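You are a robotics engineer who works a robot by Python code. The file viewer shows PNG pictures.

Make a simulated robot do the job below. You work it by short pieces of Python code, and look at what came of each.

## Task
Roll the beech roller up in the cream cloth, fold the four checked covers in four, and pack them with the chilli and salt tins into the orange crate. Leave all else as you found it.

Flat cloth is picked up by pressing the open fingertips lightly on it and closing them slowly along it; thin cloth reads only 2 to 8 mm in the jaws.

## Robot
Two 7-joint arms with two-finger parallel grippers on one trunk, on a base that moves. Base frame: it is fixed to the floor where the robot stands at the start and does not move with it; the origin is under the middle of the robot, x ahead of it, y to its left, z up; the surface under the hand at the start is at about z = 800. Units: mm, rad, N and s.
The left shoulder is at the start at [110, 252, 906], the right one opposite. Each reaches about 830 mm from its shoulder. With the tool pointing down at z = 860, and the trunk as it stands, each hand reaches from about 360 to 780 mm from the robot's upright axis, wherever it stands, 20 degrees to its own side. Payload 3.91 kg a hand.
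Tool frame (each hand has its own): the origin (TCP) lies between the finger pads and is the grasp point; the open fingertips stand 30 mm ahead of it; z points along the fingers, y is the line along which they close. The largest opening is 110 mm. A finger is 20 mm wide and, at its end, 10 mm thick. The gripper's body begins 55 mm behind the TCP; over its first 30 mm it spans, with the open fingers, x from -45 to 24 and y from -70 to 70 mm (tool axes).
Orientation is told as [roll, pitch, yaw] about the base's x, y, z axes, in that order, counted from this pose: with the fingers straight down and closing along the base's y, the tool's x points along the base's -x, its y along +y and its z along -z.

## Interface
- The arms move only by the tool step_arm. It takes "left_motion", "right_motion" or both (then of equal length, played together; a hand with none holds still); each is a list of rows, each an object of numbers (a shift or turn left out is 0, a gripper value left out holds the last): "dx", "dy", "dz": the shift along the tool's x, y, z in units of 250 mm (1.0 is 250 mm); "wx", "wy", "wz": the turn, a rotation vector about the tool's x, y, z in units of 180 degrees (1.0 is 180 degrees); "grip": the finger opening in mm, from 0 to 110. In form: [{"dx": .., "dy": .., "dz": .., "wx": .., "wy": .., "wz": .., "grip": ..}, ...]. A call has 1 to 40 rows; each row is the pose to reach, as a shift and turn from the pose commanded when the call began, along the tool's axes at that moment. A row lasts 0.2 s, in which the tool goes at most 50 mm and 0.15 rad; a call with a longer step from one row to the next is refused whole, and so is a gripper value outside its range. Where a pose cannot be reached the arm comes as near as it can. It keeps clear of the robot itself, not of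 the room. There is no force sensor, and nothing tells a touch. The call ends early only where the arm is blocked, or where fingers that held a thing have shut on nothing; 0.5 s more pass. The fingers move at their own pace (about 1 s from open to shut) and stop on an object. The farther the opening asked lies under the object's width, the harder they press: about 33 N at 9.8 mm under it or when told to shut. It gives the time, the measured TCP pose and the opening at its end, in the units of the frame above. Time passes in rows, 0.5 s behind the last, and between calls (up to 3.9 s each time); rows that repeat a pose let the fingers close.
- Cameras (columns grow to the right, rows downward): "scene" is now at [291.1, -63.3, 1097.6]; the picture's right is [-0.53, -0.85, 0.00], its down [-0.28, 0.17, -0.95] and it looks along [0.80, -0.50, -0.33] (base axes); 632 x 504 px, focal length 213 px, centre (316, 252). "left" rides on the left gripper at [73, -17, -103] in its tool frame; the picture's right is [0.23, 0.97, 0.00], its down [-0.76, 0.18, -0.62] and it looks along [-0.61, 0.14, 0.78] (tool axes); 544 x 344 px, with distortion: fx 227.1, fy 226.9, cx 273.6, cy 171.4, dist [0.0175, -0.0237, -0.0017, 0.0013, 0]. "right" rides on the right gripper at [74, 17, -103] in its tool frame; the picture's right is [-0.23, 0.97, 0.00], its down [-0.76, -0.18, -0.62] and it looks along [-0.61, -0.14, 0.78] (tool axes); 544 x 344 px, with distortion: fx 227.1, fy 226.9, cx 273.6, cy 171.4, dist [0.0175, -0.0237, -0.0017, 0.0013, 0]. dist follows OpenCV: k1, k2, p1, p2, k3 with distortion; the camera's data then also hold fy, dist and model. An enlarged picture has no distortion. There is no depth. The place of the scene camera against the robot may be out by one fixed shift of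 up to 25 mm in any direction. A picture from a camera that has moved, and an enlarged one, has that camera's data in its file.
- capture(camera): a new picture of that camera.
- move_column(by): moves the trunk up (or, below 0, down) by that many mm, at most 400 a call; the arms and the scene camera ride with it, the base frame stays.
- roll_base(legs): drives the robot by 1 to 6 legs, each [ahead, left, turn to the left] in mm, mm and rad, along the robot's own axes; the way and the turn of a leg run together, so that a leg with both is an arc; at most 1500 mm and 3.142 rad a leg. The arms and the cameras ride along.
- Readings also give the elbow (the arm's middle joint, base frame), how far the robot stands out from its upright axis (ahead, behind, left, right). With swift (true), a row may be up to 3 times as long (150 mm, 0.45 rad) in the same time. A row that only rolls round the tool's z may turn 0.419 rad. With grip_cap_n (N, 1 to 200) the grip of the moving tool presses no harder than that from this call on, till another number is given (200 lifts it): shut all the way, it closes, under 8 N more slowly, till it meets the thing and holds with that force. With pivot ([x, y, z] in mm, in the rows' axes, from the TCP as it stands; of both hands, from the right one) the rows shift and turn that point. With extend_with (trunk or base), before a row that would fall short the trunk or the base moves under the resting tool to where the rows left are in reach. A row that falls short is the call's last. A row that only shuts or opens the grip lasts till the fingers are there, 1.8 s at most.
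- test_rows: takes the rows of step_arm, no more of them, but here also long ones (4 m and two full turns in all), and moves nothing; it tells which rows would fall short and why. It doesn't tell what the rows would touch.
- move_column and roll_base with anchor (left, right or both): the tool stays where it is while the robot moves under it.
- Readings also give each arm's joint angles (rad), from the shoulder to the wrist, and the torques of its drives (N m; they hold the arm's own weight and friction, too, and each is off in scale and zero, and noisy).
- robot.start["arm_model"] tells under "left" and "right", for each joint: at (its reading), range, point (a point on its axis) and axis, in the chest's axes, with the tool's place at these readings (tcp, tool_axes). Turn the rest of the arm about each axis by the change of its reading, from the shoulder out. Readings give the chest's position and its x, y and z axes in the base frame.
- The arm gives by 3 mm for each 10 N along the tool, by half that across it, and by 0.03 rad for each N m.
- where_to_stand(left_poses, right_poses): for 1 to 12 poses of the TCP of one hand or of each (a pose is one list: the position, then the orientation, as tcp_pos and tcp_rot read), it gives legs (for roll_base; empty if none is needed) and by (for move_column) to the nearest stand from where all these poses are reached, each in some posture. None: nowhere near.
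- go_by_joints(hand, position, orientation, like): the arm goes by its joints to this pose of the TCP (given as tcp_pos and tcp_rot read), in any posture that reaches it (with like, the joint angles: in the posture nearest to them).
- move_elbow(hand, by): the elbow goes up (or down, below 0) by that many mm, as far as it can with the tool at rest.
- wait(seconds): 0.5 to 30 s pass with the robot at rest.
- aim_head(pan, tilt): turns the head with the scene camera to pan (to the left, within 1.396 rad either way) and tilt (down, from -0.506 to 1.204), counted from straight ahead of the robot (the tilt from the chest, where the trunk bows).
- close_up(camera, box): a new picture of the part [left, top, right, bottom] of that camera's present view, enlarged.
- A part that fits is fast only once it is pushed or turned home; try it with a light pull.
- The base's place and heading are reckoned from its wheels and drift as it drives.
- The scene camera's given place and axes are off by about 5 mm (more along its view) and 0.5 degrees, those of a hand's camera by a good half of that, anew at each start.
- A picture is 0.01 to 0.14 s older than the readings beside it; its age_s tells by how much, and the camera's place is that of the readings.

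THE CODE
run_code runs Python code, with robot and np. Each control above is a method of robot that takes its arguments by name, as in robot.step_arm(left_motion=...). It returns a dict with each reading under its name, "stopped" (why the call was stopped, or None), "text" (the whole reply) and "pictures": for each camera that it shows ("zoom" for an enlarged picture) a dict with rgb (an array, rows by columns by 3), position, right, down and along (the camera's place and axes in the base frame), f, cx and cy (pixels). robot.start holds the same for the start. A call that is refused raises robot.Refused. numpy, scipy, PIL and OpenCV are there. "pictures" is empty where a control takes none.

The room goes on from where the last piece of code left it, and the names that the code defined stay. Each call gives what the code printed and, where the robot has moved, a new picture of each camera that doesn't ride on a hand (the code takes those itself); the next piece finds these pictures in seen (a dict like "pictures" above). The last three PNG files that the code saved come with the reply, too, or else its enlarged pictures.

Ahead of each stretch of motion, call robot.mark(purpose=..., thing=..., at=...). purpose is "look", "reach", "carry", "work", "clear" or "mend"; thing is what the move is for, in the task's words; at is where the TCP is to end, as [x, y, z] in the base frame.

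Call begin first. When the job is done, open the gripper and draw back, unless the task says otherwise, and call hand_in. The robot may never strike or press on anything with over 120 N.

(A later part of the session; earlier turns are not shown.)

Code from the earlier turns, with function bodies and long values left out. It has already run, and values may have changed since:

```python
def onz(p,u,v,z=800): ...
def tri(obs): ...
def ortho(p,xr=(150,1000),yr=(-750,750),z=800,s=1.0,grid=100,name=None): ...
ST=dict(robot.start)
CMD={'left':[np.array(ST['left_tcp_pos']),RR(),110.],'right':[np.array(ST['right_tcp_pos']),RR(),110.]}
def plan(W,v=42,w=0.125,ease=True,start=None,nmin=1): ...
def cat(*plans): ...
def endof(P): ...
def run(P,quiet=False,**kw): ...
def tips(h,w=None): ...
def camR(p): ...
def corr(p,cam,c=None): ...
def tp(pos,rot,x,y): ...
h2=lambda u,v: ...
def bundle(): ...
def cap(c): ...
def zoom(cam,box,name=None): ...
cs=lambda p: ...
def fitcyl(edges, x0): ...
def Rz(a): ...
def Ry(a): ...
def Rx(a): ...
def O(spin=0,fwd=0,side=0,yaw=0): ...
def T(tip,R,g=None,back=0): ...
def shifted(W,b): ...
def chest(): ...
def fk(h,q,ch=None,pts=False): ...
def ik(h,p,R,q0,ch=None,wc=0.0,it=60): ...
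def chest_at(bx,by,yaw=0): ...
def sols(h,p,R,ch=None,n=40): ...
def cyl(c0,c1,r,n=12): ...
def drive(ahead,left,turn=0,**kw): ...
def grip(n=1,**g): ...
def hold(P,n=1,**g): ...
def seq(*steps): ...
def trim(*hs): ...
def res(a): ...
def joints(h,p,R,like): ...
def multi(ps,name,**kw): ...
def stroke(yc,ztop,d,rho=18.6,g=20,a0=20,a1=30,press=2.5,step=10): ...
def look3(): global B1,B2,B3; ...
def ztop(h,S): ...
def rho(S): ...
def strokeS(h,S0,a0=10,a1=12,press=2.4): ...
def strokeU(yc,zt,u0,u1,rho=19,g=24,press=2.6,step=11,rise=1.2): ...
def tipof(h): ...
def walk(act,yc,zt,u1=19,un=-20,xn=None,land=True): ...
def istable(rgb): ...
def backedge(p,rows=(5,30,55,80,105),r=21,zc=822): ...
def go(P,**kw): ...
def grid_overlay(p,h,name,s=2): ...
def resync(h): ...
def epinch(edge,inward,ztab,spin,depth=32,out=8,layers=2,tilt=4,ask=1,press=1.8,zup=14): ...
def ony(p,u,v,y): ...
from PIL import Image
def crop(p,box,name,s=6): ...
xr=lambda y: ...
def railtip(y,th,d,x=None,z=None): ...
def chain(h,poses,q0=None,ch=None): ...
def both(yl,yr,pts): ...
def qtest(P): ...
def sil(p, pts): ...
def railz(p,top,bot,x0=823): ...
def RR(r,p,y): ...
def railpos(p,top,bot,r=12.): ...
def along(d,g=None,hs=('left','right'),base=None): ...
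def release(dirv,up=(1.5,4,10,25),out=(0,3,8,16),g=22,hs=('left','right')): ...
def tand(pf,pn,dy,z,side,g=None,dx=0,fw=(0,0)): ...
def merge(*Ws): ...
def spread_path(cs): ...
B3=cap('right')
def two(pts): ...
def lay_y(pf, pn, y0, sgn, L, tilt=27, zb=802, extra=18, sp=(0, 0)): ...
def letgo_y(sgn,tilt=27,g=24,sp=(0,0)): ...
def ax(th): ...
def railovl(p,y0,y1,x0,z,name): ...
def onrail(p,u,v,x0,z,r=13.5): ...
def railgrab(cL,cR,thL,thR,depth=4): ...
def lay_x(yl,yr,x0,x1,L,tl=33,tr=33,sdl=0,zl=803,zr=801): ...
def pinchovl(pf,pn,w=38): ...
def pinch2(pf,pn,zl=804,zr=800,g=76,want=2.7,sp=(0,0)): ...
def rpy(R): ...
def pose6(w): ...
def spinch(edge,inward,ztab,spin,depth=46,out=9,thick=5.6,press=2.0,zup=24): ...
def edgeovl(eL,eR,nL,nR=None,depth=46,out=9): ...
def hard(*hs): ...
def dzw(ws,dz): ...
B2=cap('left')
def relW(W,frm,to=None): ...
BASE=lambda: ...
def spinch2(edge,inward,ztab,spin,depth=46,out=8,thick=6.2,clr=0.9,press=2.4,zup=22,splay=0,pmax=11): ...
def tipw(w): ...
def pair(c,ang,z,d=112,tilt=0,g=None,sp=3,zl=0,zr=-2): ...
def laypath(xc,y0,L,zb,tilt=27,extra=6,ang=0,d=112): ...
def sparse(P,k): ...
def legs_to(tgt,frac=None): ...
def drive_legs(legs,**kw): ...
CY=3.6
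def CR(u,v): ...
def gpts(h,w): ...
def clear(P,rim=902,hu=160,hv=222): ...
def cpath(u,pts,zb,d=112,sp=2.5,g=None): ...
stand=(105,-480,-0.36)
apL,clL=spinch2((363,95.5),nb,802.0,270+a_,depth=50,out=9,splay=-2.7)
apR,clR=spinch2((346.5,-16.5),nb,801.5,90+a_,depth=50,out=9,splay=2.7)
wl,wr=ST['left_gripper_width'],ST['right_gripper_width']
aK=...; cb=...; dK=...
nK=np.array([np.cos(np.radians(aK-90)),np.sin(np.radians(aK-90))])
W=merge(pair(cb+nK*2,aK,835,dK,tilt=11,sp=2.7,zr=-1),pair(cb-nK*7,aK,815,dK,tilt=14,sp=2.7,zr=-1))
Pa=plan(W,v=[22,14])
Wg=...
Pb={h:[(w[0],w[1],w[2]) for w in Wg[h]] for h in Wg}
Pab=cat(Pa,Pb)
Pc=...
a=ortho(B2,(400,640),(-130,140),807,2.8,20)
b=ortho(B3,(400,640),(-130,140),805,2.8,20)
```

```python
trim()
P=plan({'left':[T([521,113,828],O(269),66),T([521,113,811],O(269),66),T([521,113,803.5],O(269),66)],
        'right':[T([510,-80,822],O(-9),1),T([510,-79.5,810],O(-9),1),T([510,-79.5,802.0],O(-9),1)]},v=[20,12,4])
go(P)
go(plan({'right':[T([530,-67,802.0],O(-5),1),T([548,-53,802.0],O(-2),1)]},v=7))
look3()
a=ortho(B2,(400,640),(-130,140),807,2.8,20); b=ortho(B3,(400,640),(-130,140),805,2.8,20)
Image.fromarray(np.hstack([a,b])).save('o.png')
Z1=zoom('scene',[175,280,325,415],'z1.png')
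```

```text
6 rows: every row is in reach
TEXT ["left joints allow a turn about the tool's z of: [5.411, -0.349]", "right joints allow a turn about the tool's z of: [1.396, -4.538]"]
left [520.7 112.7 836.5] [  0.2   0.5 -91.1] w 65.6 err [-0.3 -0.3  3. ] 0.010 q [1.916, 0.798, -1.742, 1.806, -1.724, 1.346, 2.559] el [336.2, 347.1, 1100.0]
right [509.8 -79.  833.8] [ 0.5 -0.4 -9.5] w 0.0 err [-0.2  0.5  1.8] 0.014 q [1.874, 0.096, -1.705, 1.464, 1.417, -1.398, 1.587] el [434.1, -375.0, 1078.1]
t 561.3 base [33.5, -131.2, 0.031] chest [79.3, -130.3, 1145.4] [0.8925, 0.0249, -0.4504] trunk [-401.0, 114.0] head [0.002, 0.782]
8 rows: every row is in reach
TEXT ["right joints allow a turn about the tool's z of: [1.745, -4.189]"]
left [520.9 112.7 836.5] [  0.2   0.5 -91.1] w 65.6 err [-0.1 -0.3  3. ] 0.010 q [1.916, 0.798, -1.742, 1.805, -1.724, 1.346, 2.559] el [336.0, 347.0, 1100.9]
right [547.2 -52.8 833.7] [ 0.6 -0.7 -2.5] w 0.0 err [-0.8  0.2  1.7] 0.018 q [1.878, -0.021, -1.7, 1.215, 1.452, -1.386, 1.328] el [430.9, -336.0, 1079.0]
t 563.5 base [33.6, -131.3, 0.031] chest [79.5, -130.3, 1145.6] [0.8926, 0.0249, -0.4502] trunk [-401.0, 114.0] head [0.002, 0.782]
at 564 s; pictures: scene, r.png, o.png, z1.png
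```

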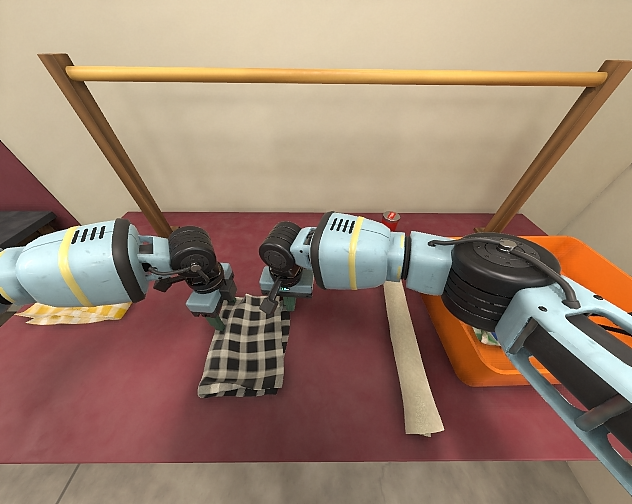

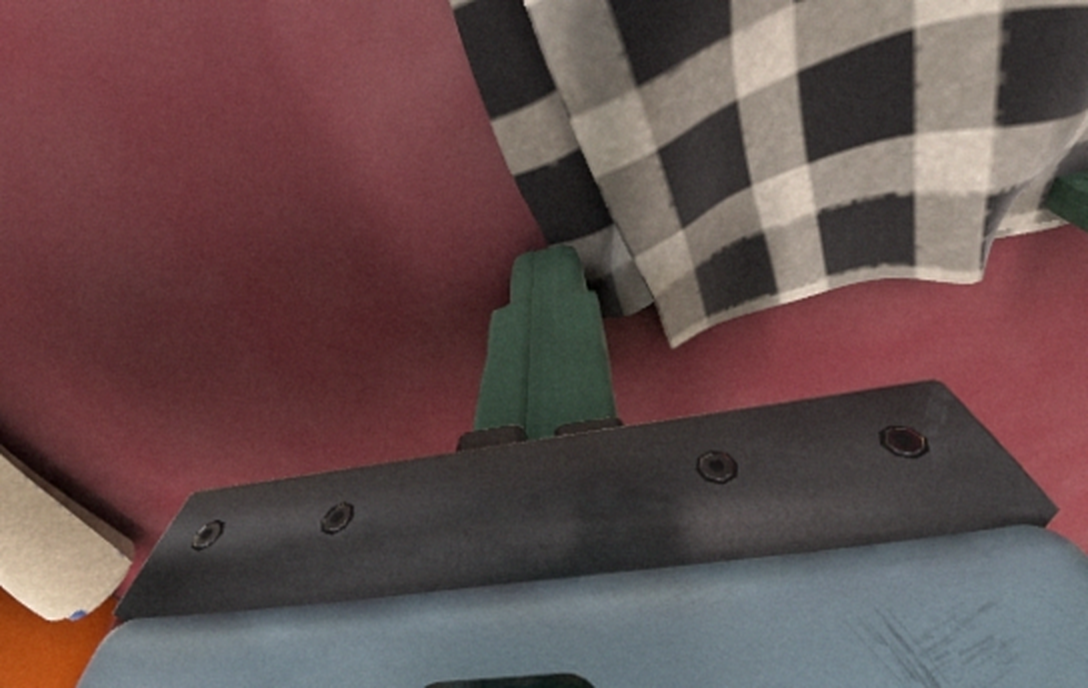

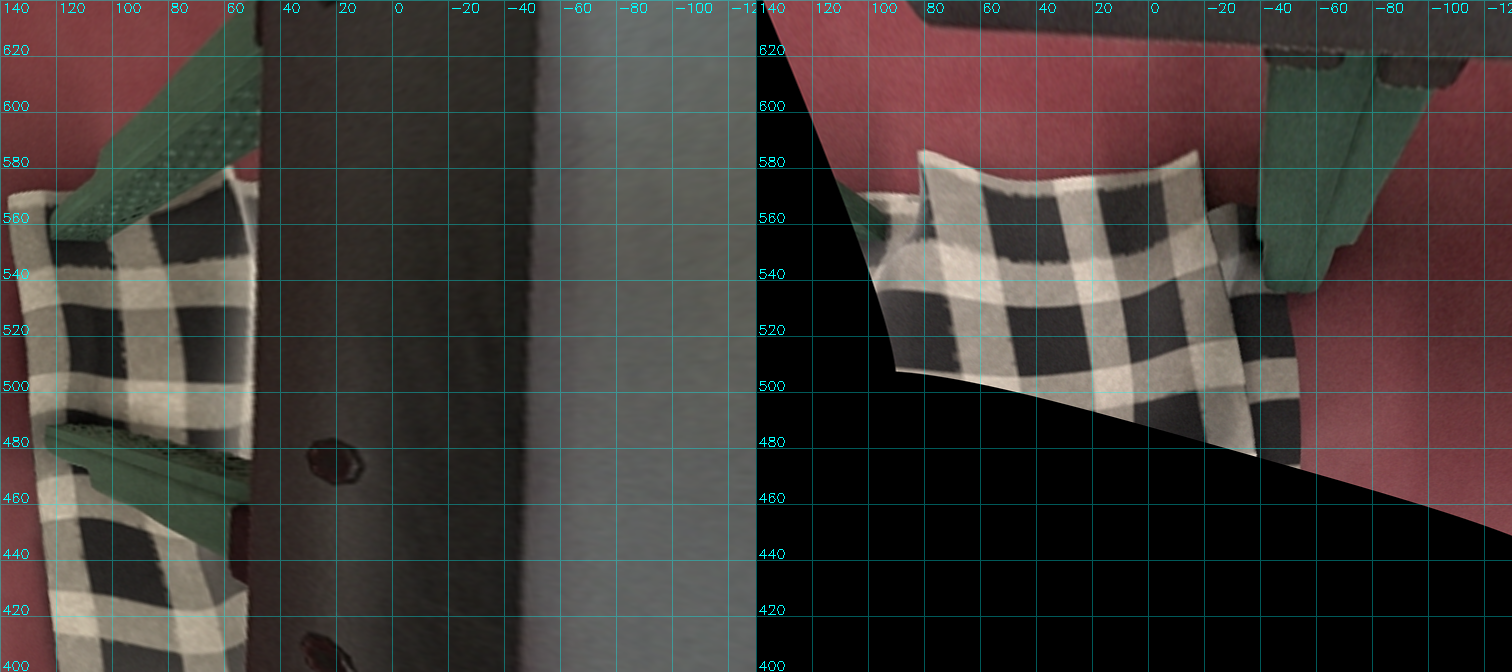

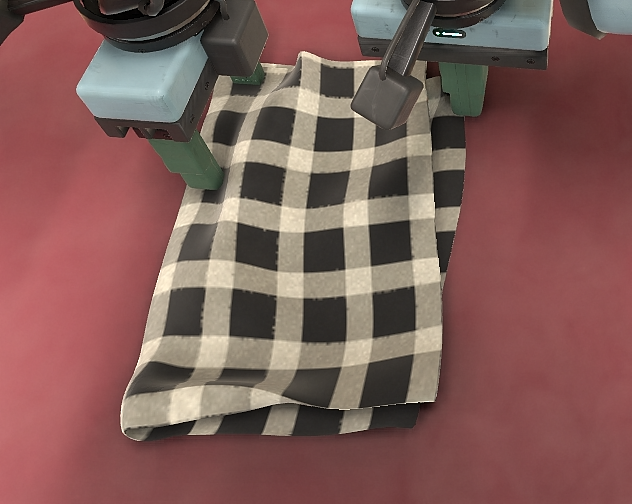

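```python
Pa=plan({'right':[T([559,-41,802.0],O(0),1)]},v=7)
Pb=plan({'left':[T([521,113,830],O(269),66),T([470,112,885],O(266,2,-2),62),T([392,104,895],O(266,5,-3),58)],
         'right':[T([559,-42,828],O(0),1),T([490,-40,885],O(35,2,2),25),T([385,-16,895],O(86,5,3),58)]},v=[20,42,42],start=endof(Pa))
go(cat(Pa,Pb))
look3()
a=ortho(B2,(320,620),(-100,160),808,2.5,20); b=ortho(B3,(320,620),(-100,160),808,2.5,20)
Image.fromarray(np.hstack([a,b])).save('o.png')
```

```text
19 rows: every row is in reach
TEXT ["left joints allow a turn about the tool's z of: [5.76, -0.175]", "right joints allow a turn about the tool's z of: [2.793, -3.316]"]
left [390.1 105.5 926.2] [  4.9  -2.2 -94.2] w 59.6 err [ 0.7 -0.1  1.4] 0.011 q [2.04, 1.065, -1.66, 2.416, -1.703, 1.45, 2.831] el [270.9, 404.1, 1135.0]
right [382.3 -17.3 924.6] [-5.3 -4.  85.6] w 59.2 err [-0.1  0.3 -0.2] 0.016 q [2.056, -0.044, -1.658, 1.833, 1.452, -1.456, 0.422] el [434.9, -327.9, 1140.9]
t 568.2 base [33.6, -131.3, 0.031] chest [80.1, -129.9, 1146.3] [0.8928, 0.0248, -0.4498] trunk [-401.0, 114.0] head [0.002, 0.782]
at 568 s; pictures: scene, l.png, r.png, o.png
```

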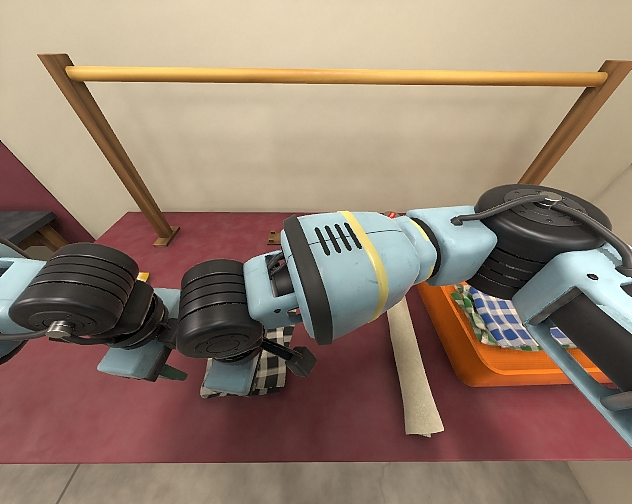

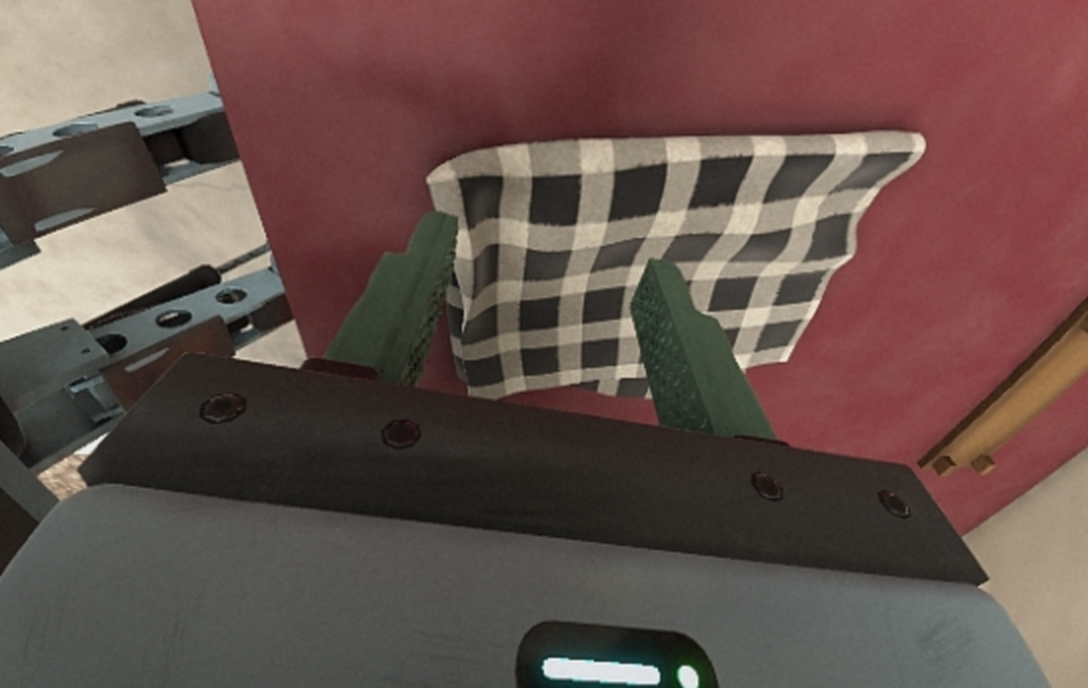

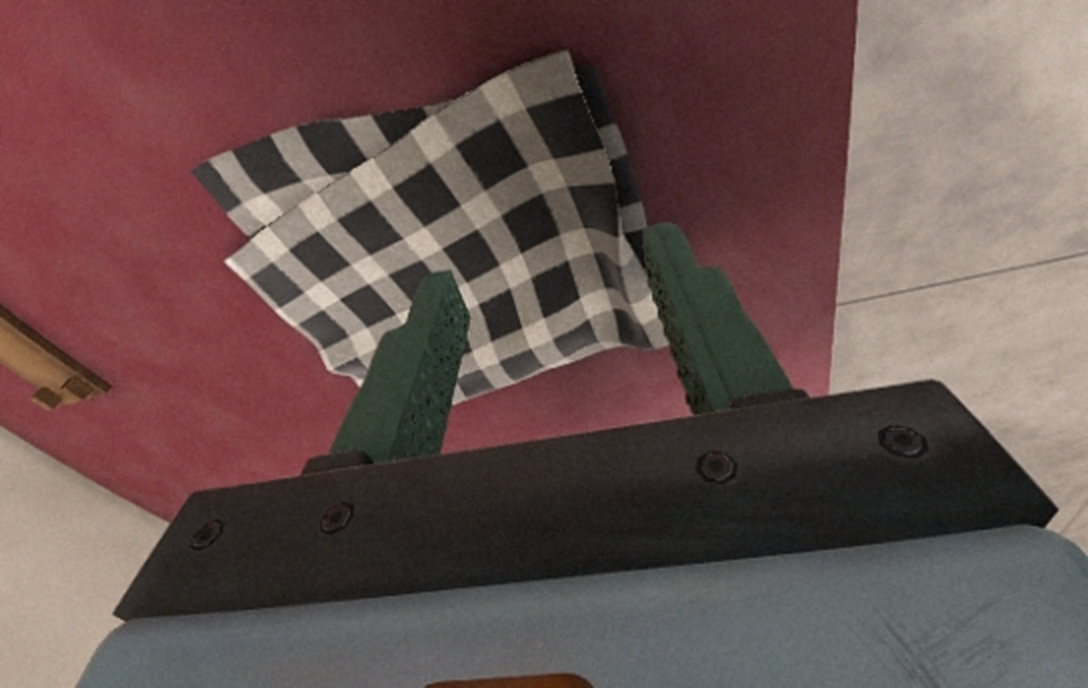

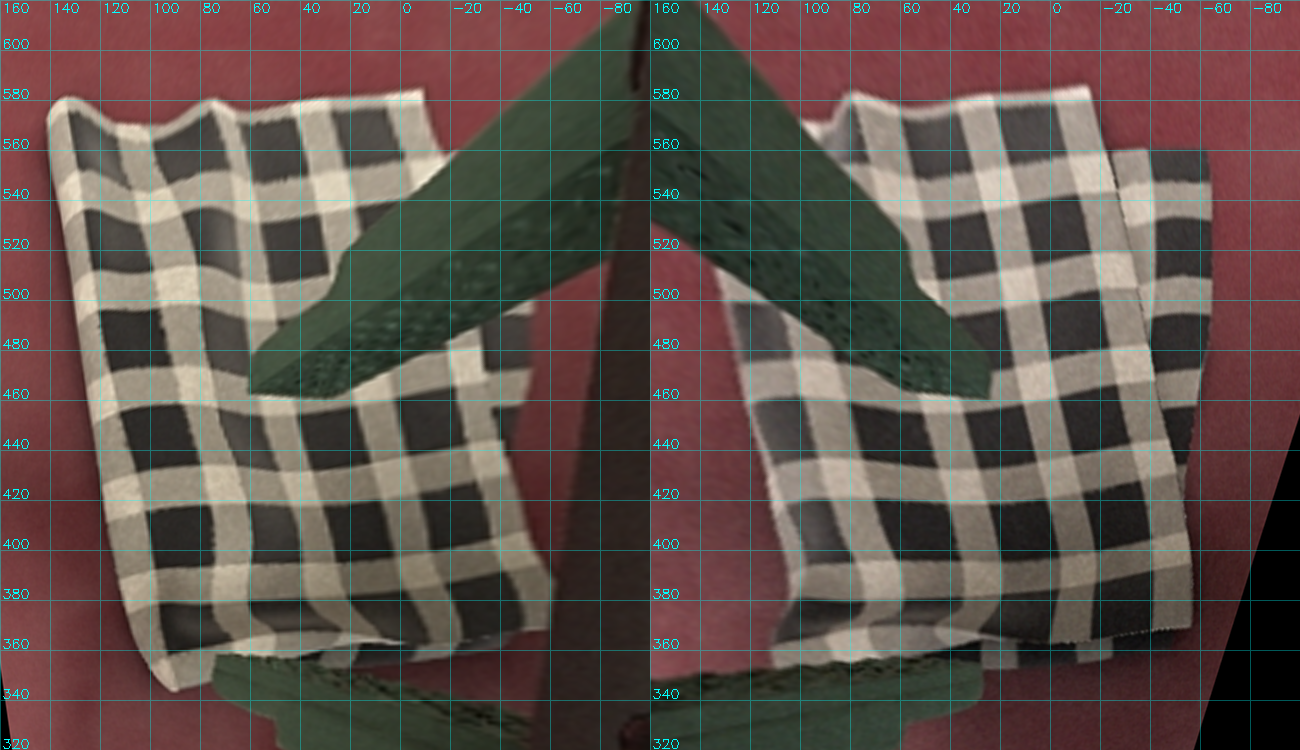

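```python
trim()
robot.mark(purpose='reach',thing='black checked cover',at=[375,25,835])
a_=2; nb=(np.cos(np.radians(a_)),np.sin(np.radians(a_)))
apL,clL=spinch2((346,79),nb,802.0,269,depth=52,out=8,splay=-2.7,press=3.2)
apR,clR=spinch2((355.5,-33.5),nb,801.5,90+a_,depth=50,out=9,splay=2.7)
P=plan({'left':apL,'right':apR},v=[34,12,4])
print(qtest(cat(P,{'left':clL,'right':clR})))
```

```text
every row is in reach
at 568 s; pictures: scene
```

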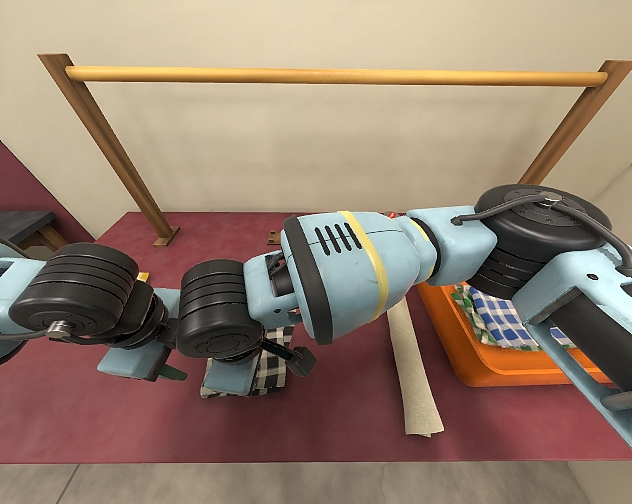

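```python
go(P)
look3()
```

```text
7 rows: every row is in reach
TEXT ["left joints allow a turn about the tool's z of: [6.283, 0.0]", "right joints allow a turn about the tool's z of: [3.142, -3.316]"]
left [364.9  81.6 834.4] [  4.3  -1.8 -91.7] w 59.6 err [-0.7  0.5  1.5] 0.015 q [1.756, 0.97, -1.712, 2.41, -2.03, 1.403, 3.002] el [287.1, 385.9, 1074.0]
right [374.3 -33.8 836. ] [-5.1 -3.5 91.6] w 58.8 err [0.6 0.5 2.8] 0.020 q [1.936, -0.021, -1.829, 1.843, 1.293, -1.328, 0.351] el [433.9, -336.0, 1095.1]
t 569.8 base [33.6, -131.3, 0.031] chest [80.0, -130.2, 1145.9] [0.8926, 0.0249, -0.4502] trunk [-401.0, 114.0] head [0.002, 0.782]
at 570 s; pictures: scene, l.png, r.png
```

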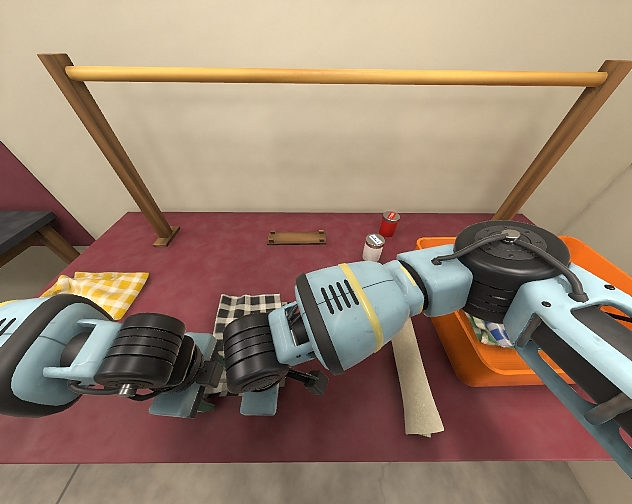

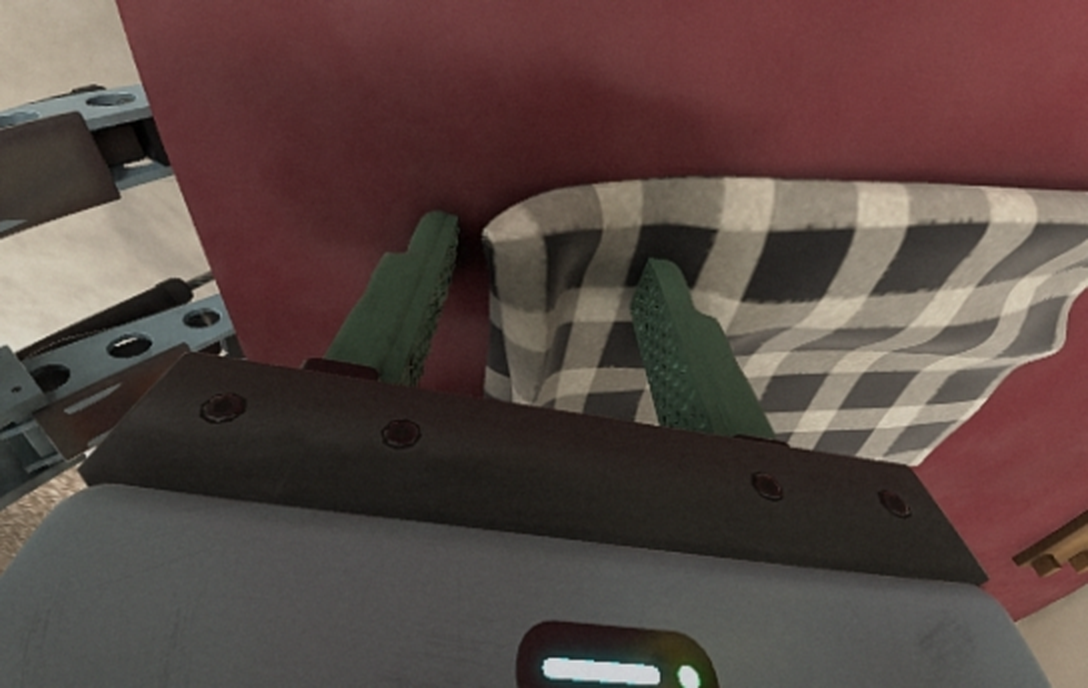

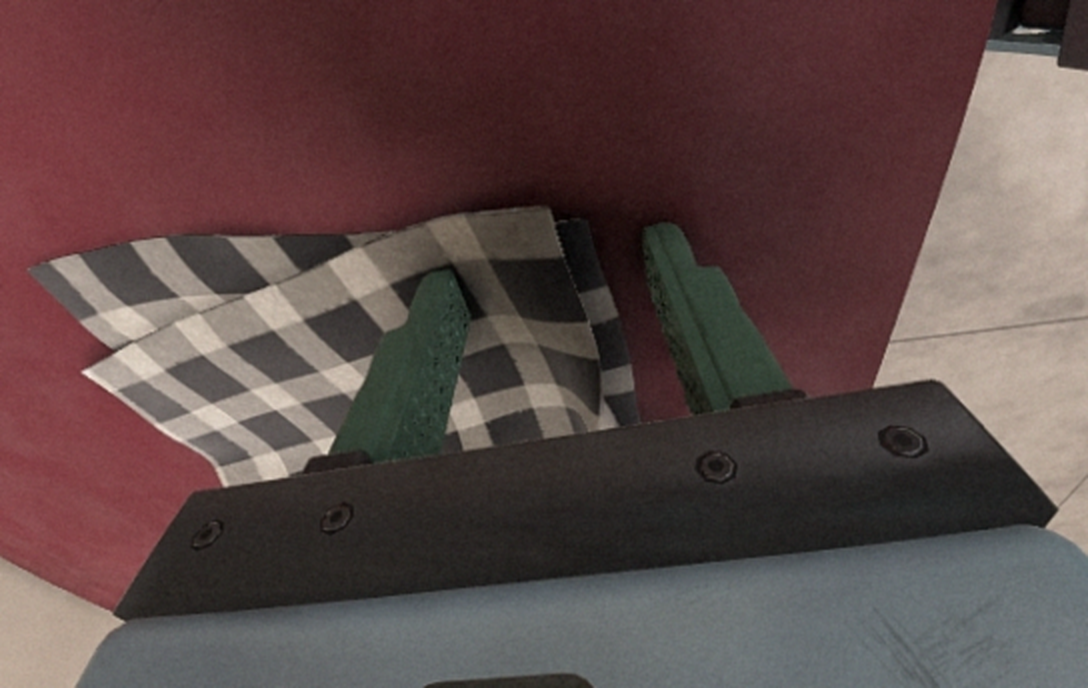

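```python
run({'left':dzw(clL,-0.9),'right':dzw(clR,0.2)})
wl,wr=ST['left_gripper_width'],ST['right_gripper_width']
if min(wl,wr)>3.4:
    robot.mark(purpose='carry',thing='black checked cover',at=[*CR(-25,90),875])
    cb=(tipw(CMD['left'])+tipw(CMD['right']))[:2]/2; dv=tipw(CMD['left'])-tipw(CMD['right']); dK=np.linalg.norm(dv[:2]); aK=np.degrees(np.arctan2(dv[1],dv[0])); print(dK,aK)
    go(plan(pair(cb+[14,0],89,868,dK,tilt=6,sp=2.7),v=22))
look3()
Z1=zoom('left',[200,20,400,200],'z1.png'); Z2=zoom('right',[100,40,370,220],'z2.png')
```

```text
TEXT ["left joints allow a turn about the tool's z of: [6.283, 0.0]", "right joints allow a turn about the tool's z of: [3.142, -3.491]"]
left [387.5  80.6 837.2] [ 11.4  -1.9 -91.6] w 8.0 err [-0.7 -1.3  2.3] 0.006 q [1.742, 0.972, -1.7, 2.412, -2.157, 1.391, 3.023] el [286.0, 386.0, 1070.9]
right [396.7 -32.4 837.8] [-11.8  -3.5  92.1] w 8.4 err [0.9 1.1 1.5] 0.022 q [1.96, -0.03, -1.852, 1.838, 1.199, -1.337, 0.375] el [433.9, -334.2, 1103.0]
t 572.6 base [33.6, -131.3, 0.031] chest [79.6, -130.2, 1145.9] [0.8926, 0.0249, -0.4501] trunk [-401.0, 114.0] head [0.002, 0.782]
112.81944833267622 93.81233426081735
5 rows: every row is in reach
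TEXT ["left joints allow a turn about the tool's z of: [5.934, 0.0]", "right joints allow a turn about the tool's z of: [2.967, -3.316]"]
left [409.5  82.1 897.5] [  5.7  -2.3 -91.3] w 5.0 err [-0.1 -0.2 -0.3] 0.009 q [1.871, 0.96, -1.566, 2.342, -1.82, 1.48, 2.911] el [296.0, 383.9, 1100.2]
right [408.  -32.6 896.3] [-6.8 -3.5 88.8] w 5.0 err [0.4 0.8 0.5] 0.022 q [2.042, 0.005, -1.726, 1.815, 1.403, -1.398, 0.316] el [436.9, -343.8, 1132.0]
t 574.1 base [33.6, -131.3, 0.031] chest [80.6, -130.0, 1144.8] [0.8918, 0.0248, -0.4518] trunk [-401.0, 114.0] head [0.002, 0.782]
at 574 s; pictures: scene, r.png, z1.png, z2.png
```

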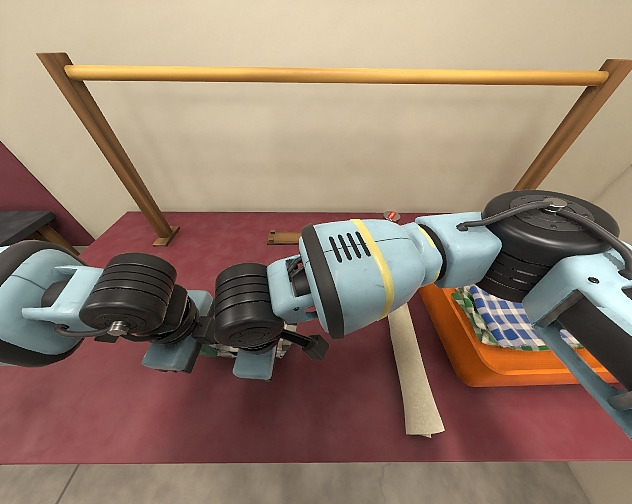

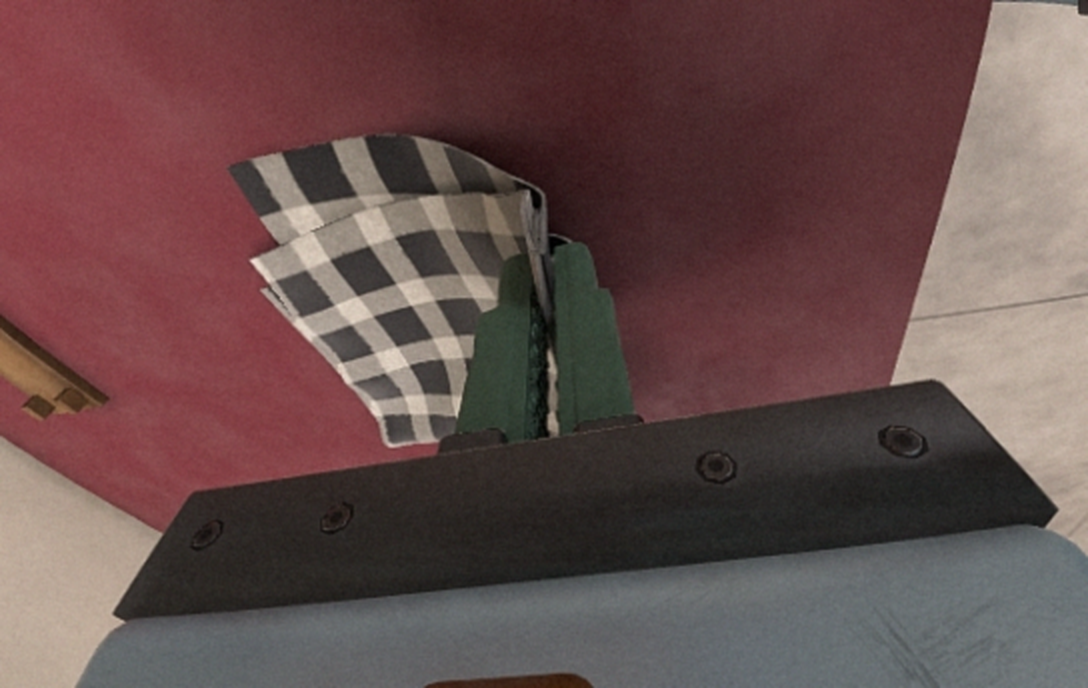

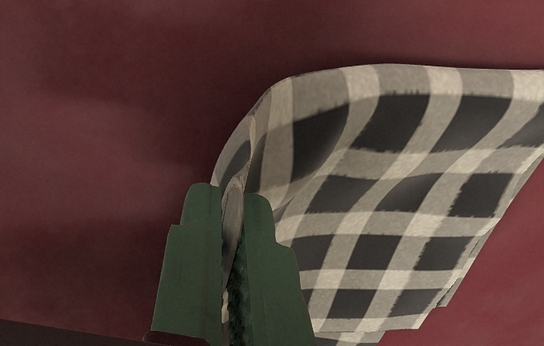

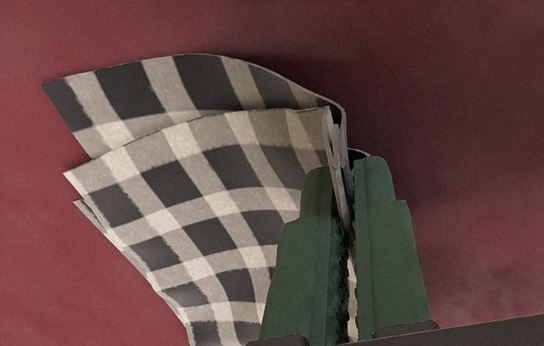

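```python
Wrel=relW(pair(CR(-25,-50),CY,1130,113,tilt=6,sp=2.5),stand)
W1=merge(pair((452,22),85,950,113,tilt=4,sp=2.7),pair((495,12),73,1035,113,tilt=1,sp=2.7),pair((508,-52),49,1110,113,tilt=2,sp=2.6),Wrel)
P1=plan(W1,v=36,w=0.11)
go(P1,quiet=True)
look3()
print(ST['left_gripper_width'],ST['right_gripper_width'])
Z1=zoom('scene',[290,170,420,345],'z1.png')
```

```text
14 rows: every row is in reach
4.8 5.0
at 579 s; pictures: scene, l.png, r.png, z1.png
```

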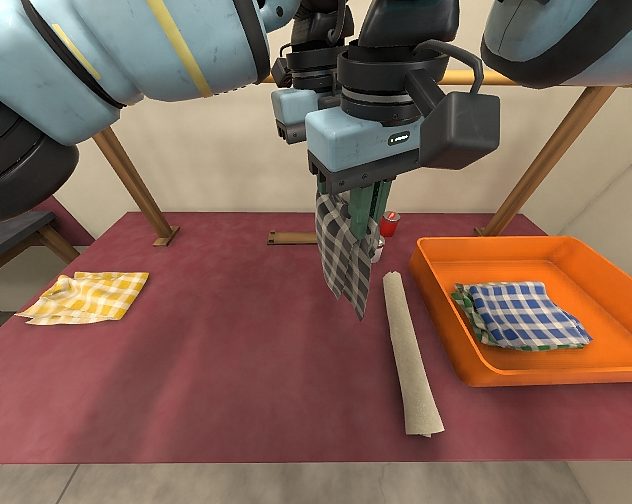

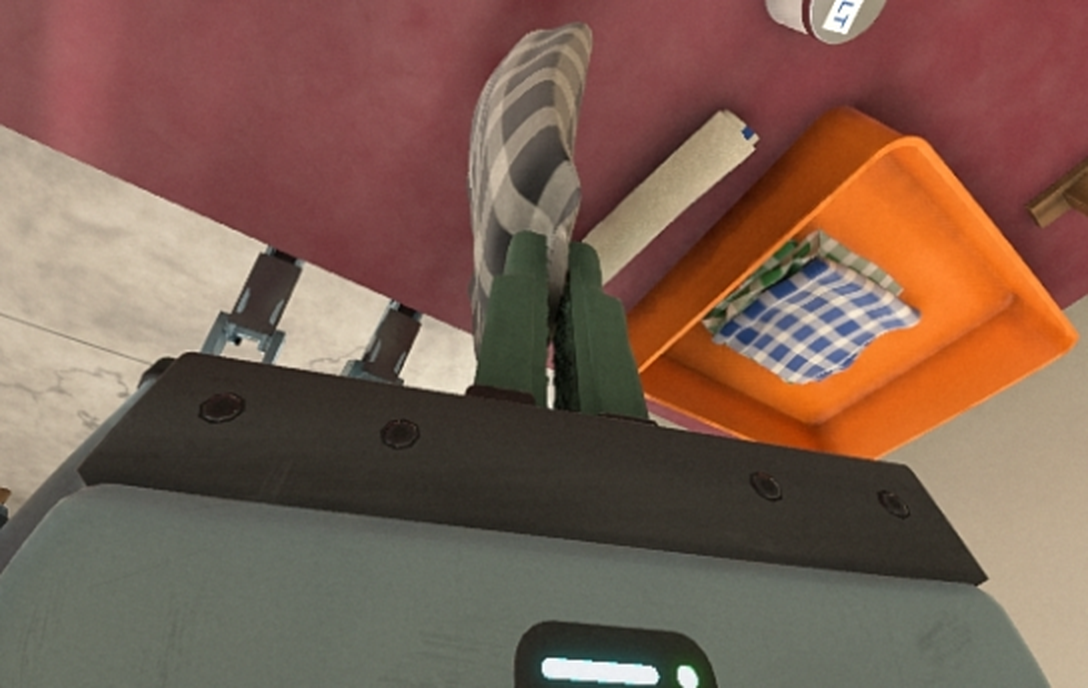

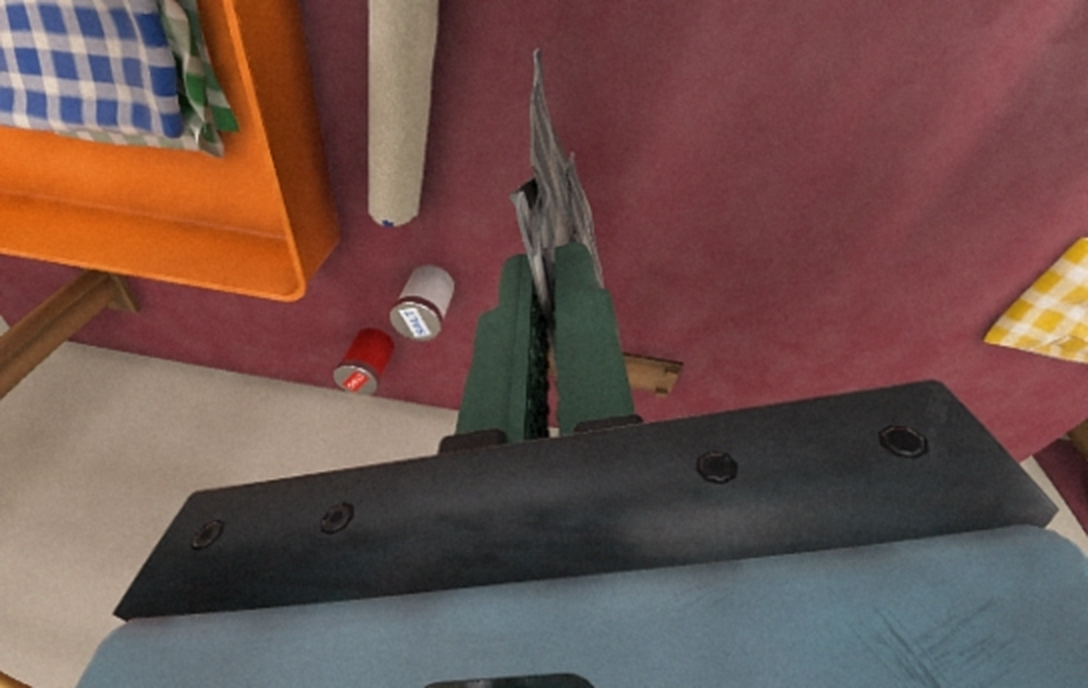

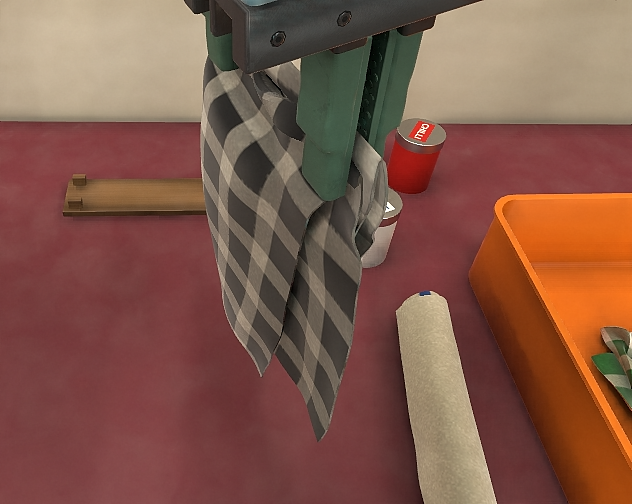

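```python
a=tri([(Z1,319,441),(B3,537/2,48/2)]); b=tri([(Z1,262,376),(B3,572/2,152/2)]); print(a,b,np.linalg.norm(a[0]-b[0]),tipof('right'),tipof('left'))
Z2=zoom('right',[230,10,320,160],'z2.png')
```

```text
(array([ 447.7, -194.8,  924. ]), [5.6, 5.6]) (array([ 511.6, -159.5,  898.6]), [2.9, 2.9]) 77.29755475840668 [ 467.3 -171.  1128. ] [ 568.8 -121.5 1130. ]
at 581 s; pictures: z2.png
```

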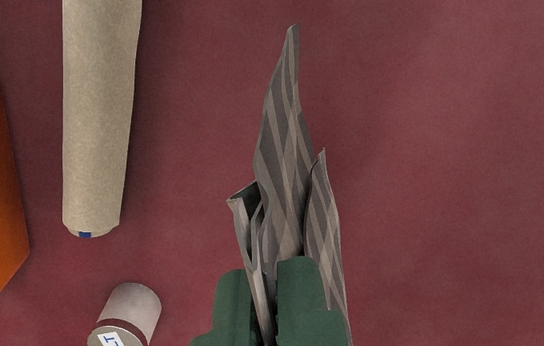

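```python
trim()
robot.mark(purpose='mend',thing='black checked cover',at=[500,-140,848])
def tpath(xc,pts,zb=803,ang=0,d=113,sp=2.5,g=None): return merge(*[pair((xc,y),ang,zb+z,d,t,g,sp,zr=-1.5) for y,z,t in pts])
W=merge(pair((512,-50),14,1085,113,tilt=-5,sp=2.5),tpath(505,[(48,224,-16),(36,193,-19),(-2,162,-20),(-61,108,-21),(-119,45,-22),(-146,16,-22)]))
Pl=plan(W,v=[36,30,20,28,30,28,18])
Wg=tpath(505,[(-148,16,-22),(-154,17,-22),(-162,18,-20),(-172,20,-18),(-182,24,-15),(-189,36,-12),(-190,62,-8)],g=28)
Pg={h:[(w[0],w[1],w[2]) for w in Wg[h]] for h in Wg}
print(qtest(cat(Pl,Pg)))
go(Pl)
look3()
```

```text
every row is in reach
20 rows: every row is in reach
TEXT ["left joints allow a turn about the tool's z of: [4.014, -1.745]", "right joints allow a turn about the tool's z of: [1.396, -4.887]"]
left [ 562.1 -153.9  845.9] [ -22.2   -2.7 -179.3] w 4.8 err [-0.7  3.3 -0.9] 0.009 q [1.981, -0.253, -1.943, 0.881, -1.513, 1.63, 1.107] el [408.0, 20.9, 1109.0]
right [ 450.3 -154.   845. ] [22.5 -3.1 -1.5] w 4.8 err [ 3.1  3.2 -0.3] 0.019 q [2.028, 0.525, -1.939, 2.042, 1.306, -0.855, 1.634] el [410.9, -516.0, 1123.8]
t 585.6 base [33.6, -131.2, 0.031] chest [79.9, -129.8, 1146.5] [0.893, 0.0248, -0.4494] trunk [-401.0, 114.0] head [0.002, 0.782]
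at 586 s; pictures: scene, l.png, r.png
```

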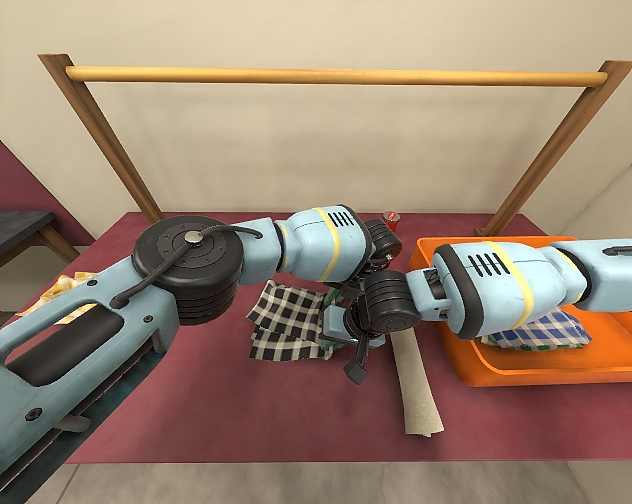

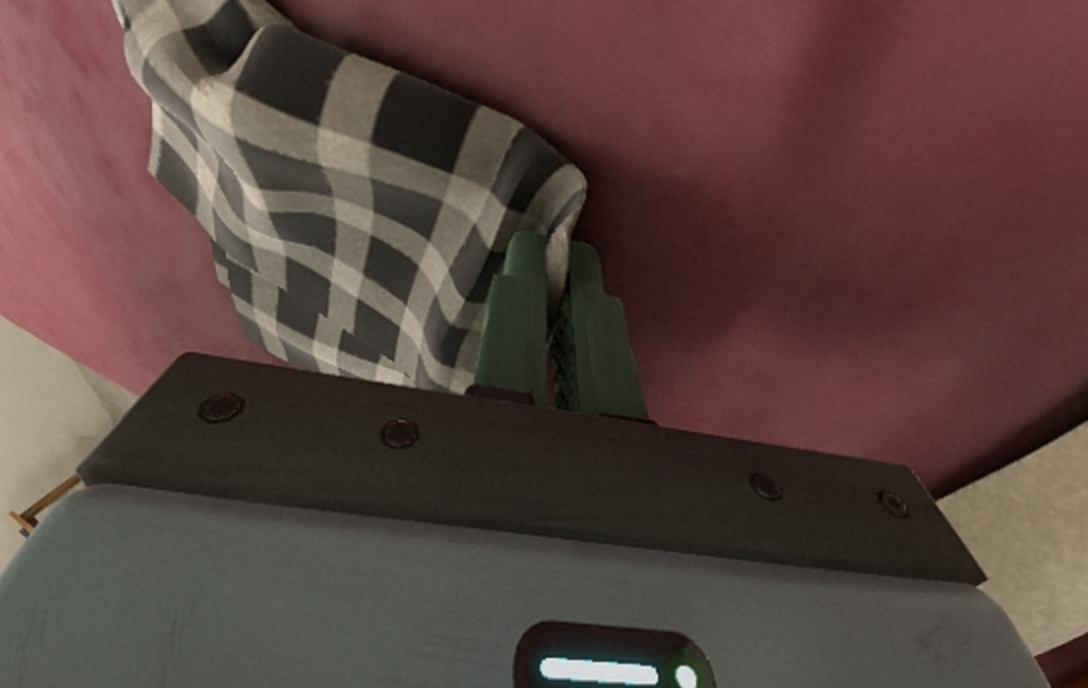

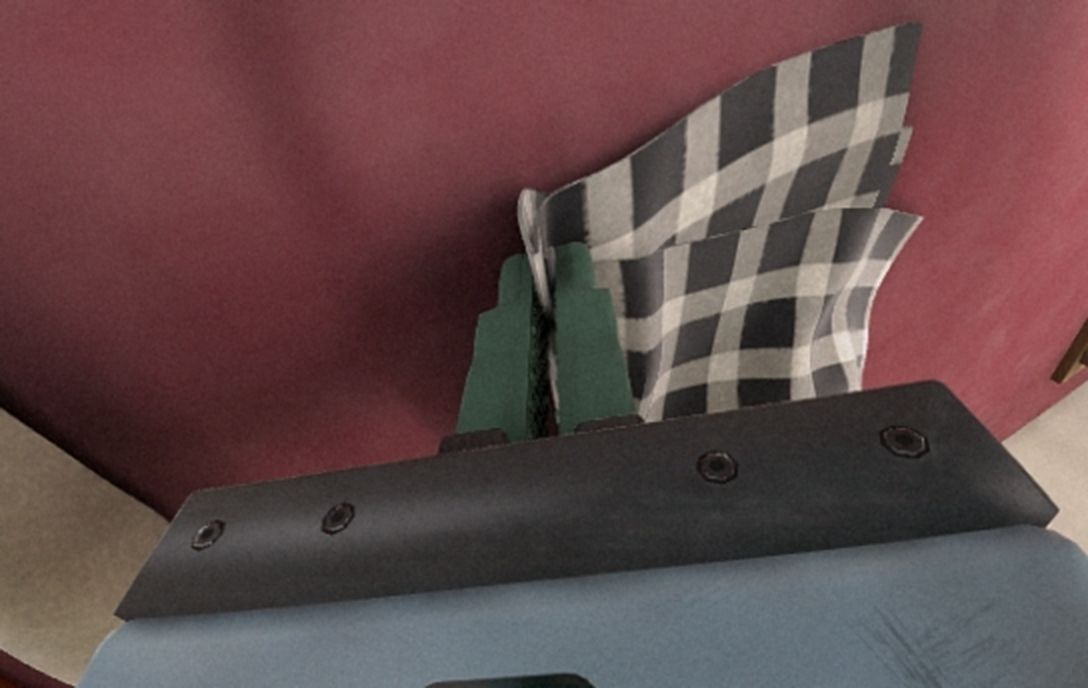

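```python
Pc=plan({'left':[T([550,-120,915],O(185,0,5),20),T([470,40,925],O(215),1)],'right':[T([450,-170,910],O(15,0,4),20),T([440,-130,925],O(40),1)]},start=endof(Pg))
go(cat(Pg,Pc))
look3()
Z1=zoom('scene',[225,260,385,385],'z1.png')
a=ortho(B2,(340,640),(-220,100),806,2.2,20); b=ortho(B3,(340,640),(-220,100),806,2.2,20)
Image.fromarray(np.hstack([a,b])).save('o.png')
```

```text
15 rows: every row is in reach
TEXT ["left joints allow a turn about the tool's z of: [4.887, -1.047]", "right joints allow a turn about the tool's z of: [2.094, -3.84]"]
left [470.1  43.2 956. ] [  -0.3    0.  -145.5] w 0.0 err [0.1 3.2 1. ] 0.011 q [2.185, 0.717, -1.73, 2.033, -1.494, 1.471, 1.878] el [353.1, 325.9, 1175.1]
right [ 441.5 -127.4  954.5] [-0.1 -0.7 39.7] w 0.0 err [ 1.5  2.6 -0.5] 0.013 q [2.278, 0.258, -1.808, 1.908, 1.73, -1.328, 0.939] el [426.9, -429.0, 1212.0]
t 589.1 base [33.6, -131.3, 0.031] chest [79.7, -130.2, 1148.0] [0.8941, 0.0248, -0.4472] trunk [-401.0, 114.0] head [0.002, 0.782]
at 589 s; pictures: scene, r.png, z1.png, o.png
```

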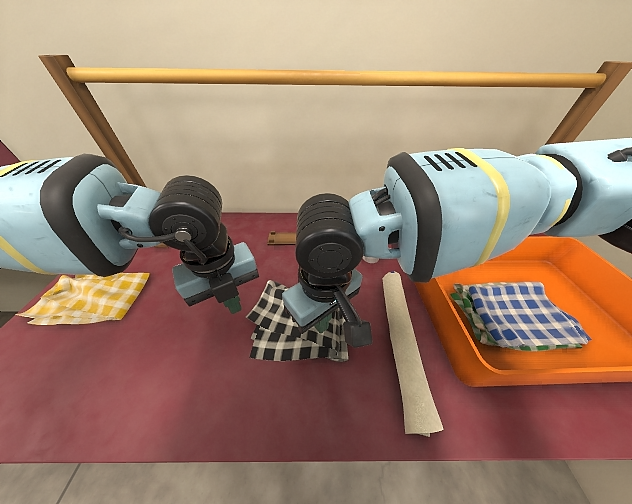

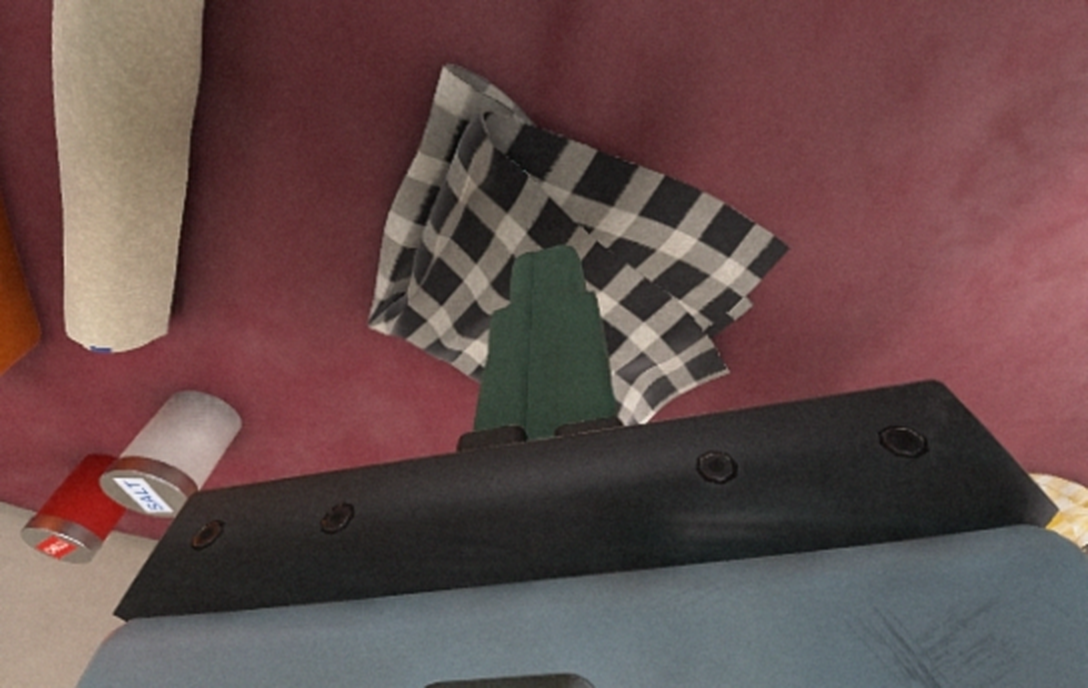

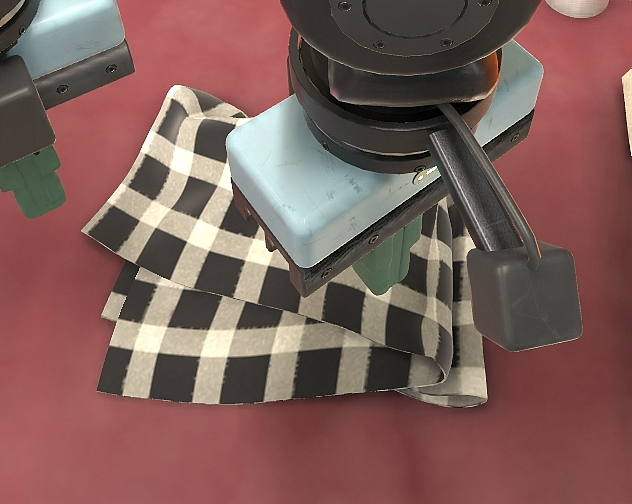

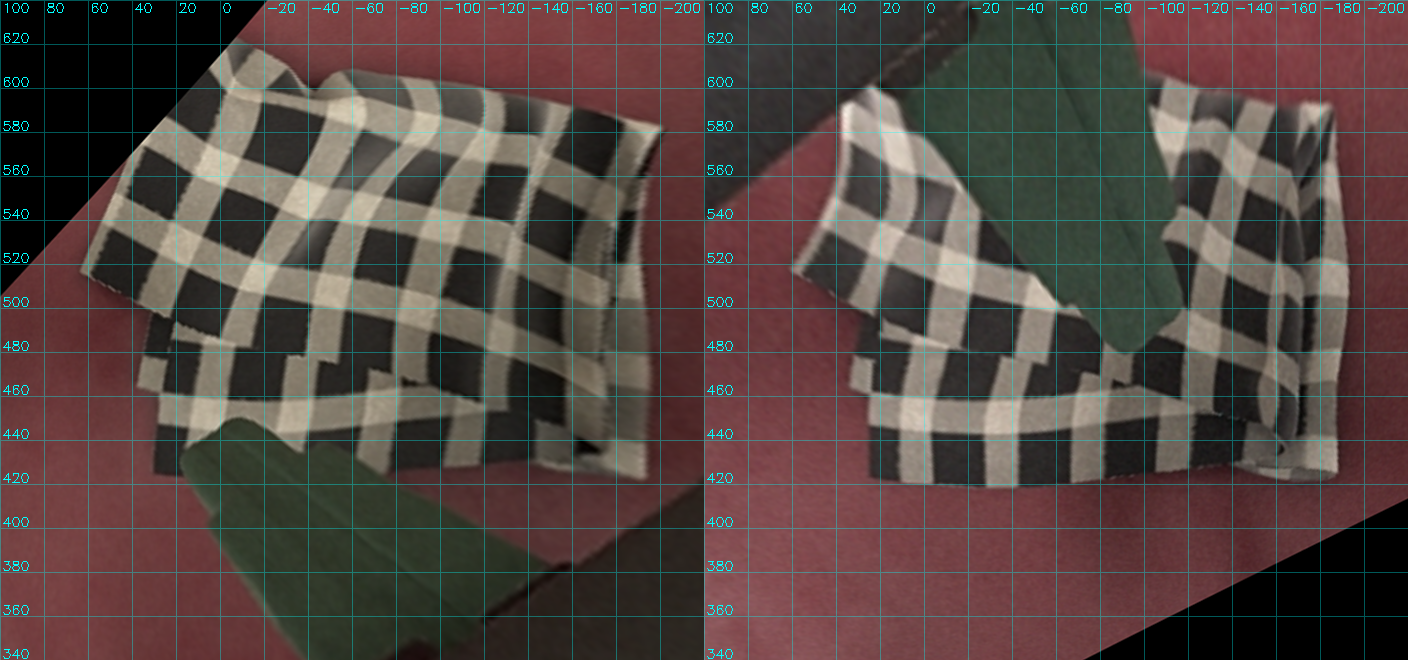

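```python
trim()
RL=O(255,0,-6); RRt=O(80,0,6)
W={'left':[T([434,14,850],RL,1),T([431,13,813],RL,1),T([431,13,803.6],RL,1)],
   'right':[T([470,-99,850],RRt,1),T([474,-96,818],RRt,1),T([474,-96,807.6],RRt,1)]}
go(plan(W,v=[36,16,4]))
look3()
Z1=zoom('scene',[225,260,385,385],'z1.png')
```

```text
12 rows: every row is in reach
TEXT ["left joints allow a turn about the tool's z of: [5.76, -0.349]", "right joints allow a turn about the tool's z of: [2.793, -3.142]"]
left [431.4  17.2 835. ] [   1.5   -5.6 -105.3] w 0.0 err [0.4 1.1 1.6] 0.006 q [1.965, 0.703, -1.864, 2.107, -1.778, 1.211, 2.714] el [357.0, 323.0, 1110.0]
right [474.9 -98.4 838.1] [ 0.6 -6.5 79.6] w 0.0 err [0.9 0.7 0.7] 0.015 q [2.033, 0.197, -1.901, 1.714, 1.51, -1.131, 0.166] el [437.9, -410.1, 1126.9]
t 591.5 base [33.6, -131.3, 0.031] chest [79.8, -130.0, 1146.6] [0.8932, 0.0248, -0.449] trunk [-401.0, 114.0] head [0.002, 0.782]
at 592 s; pictures: scene, l.png, r.png, z1.png
```

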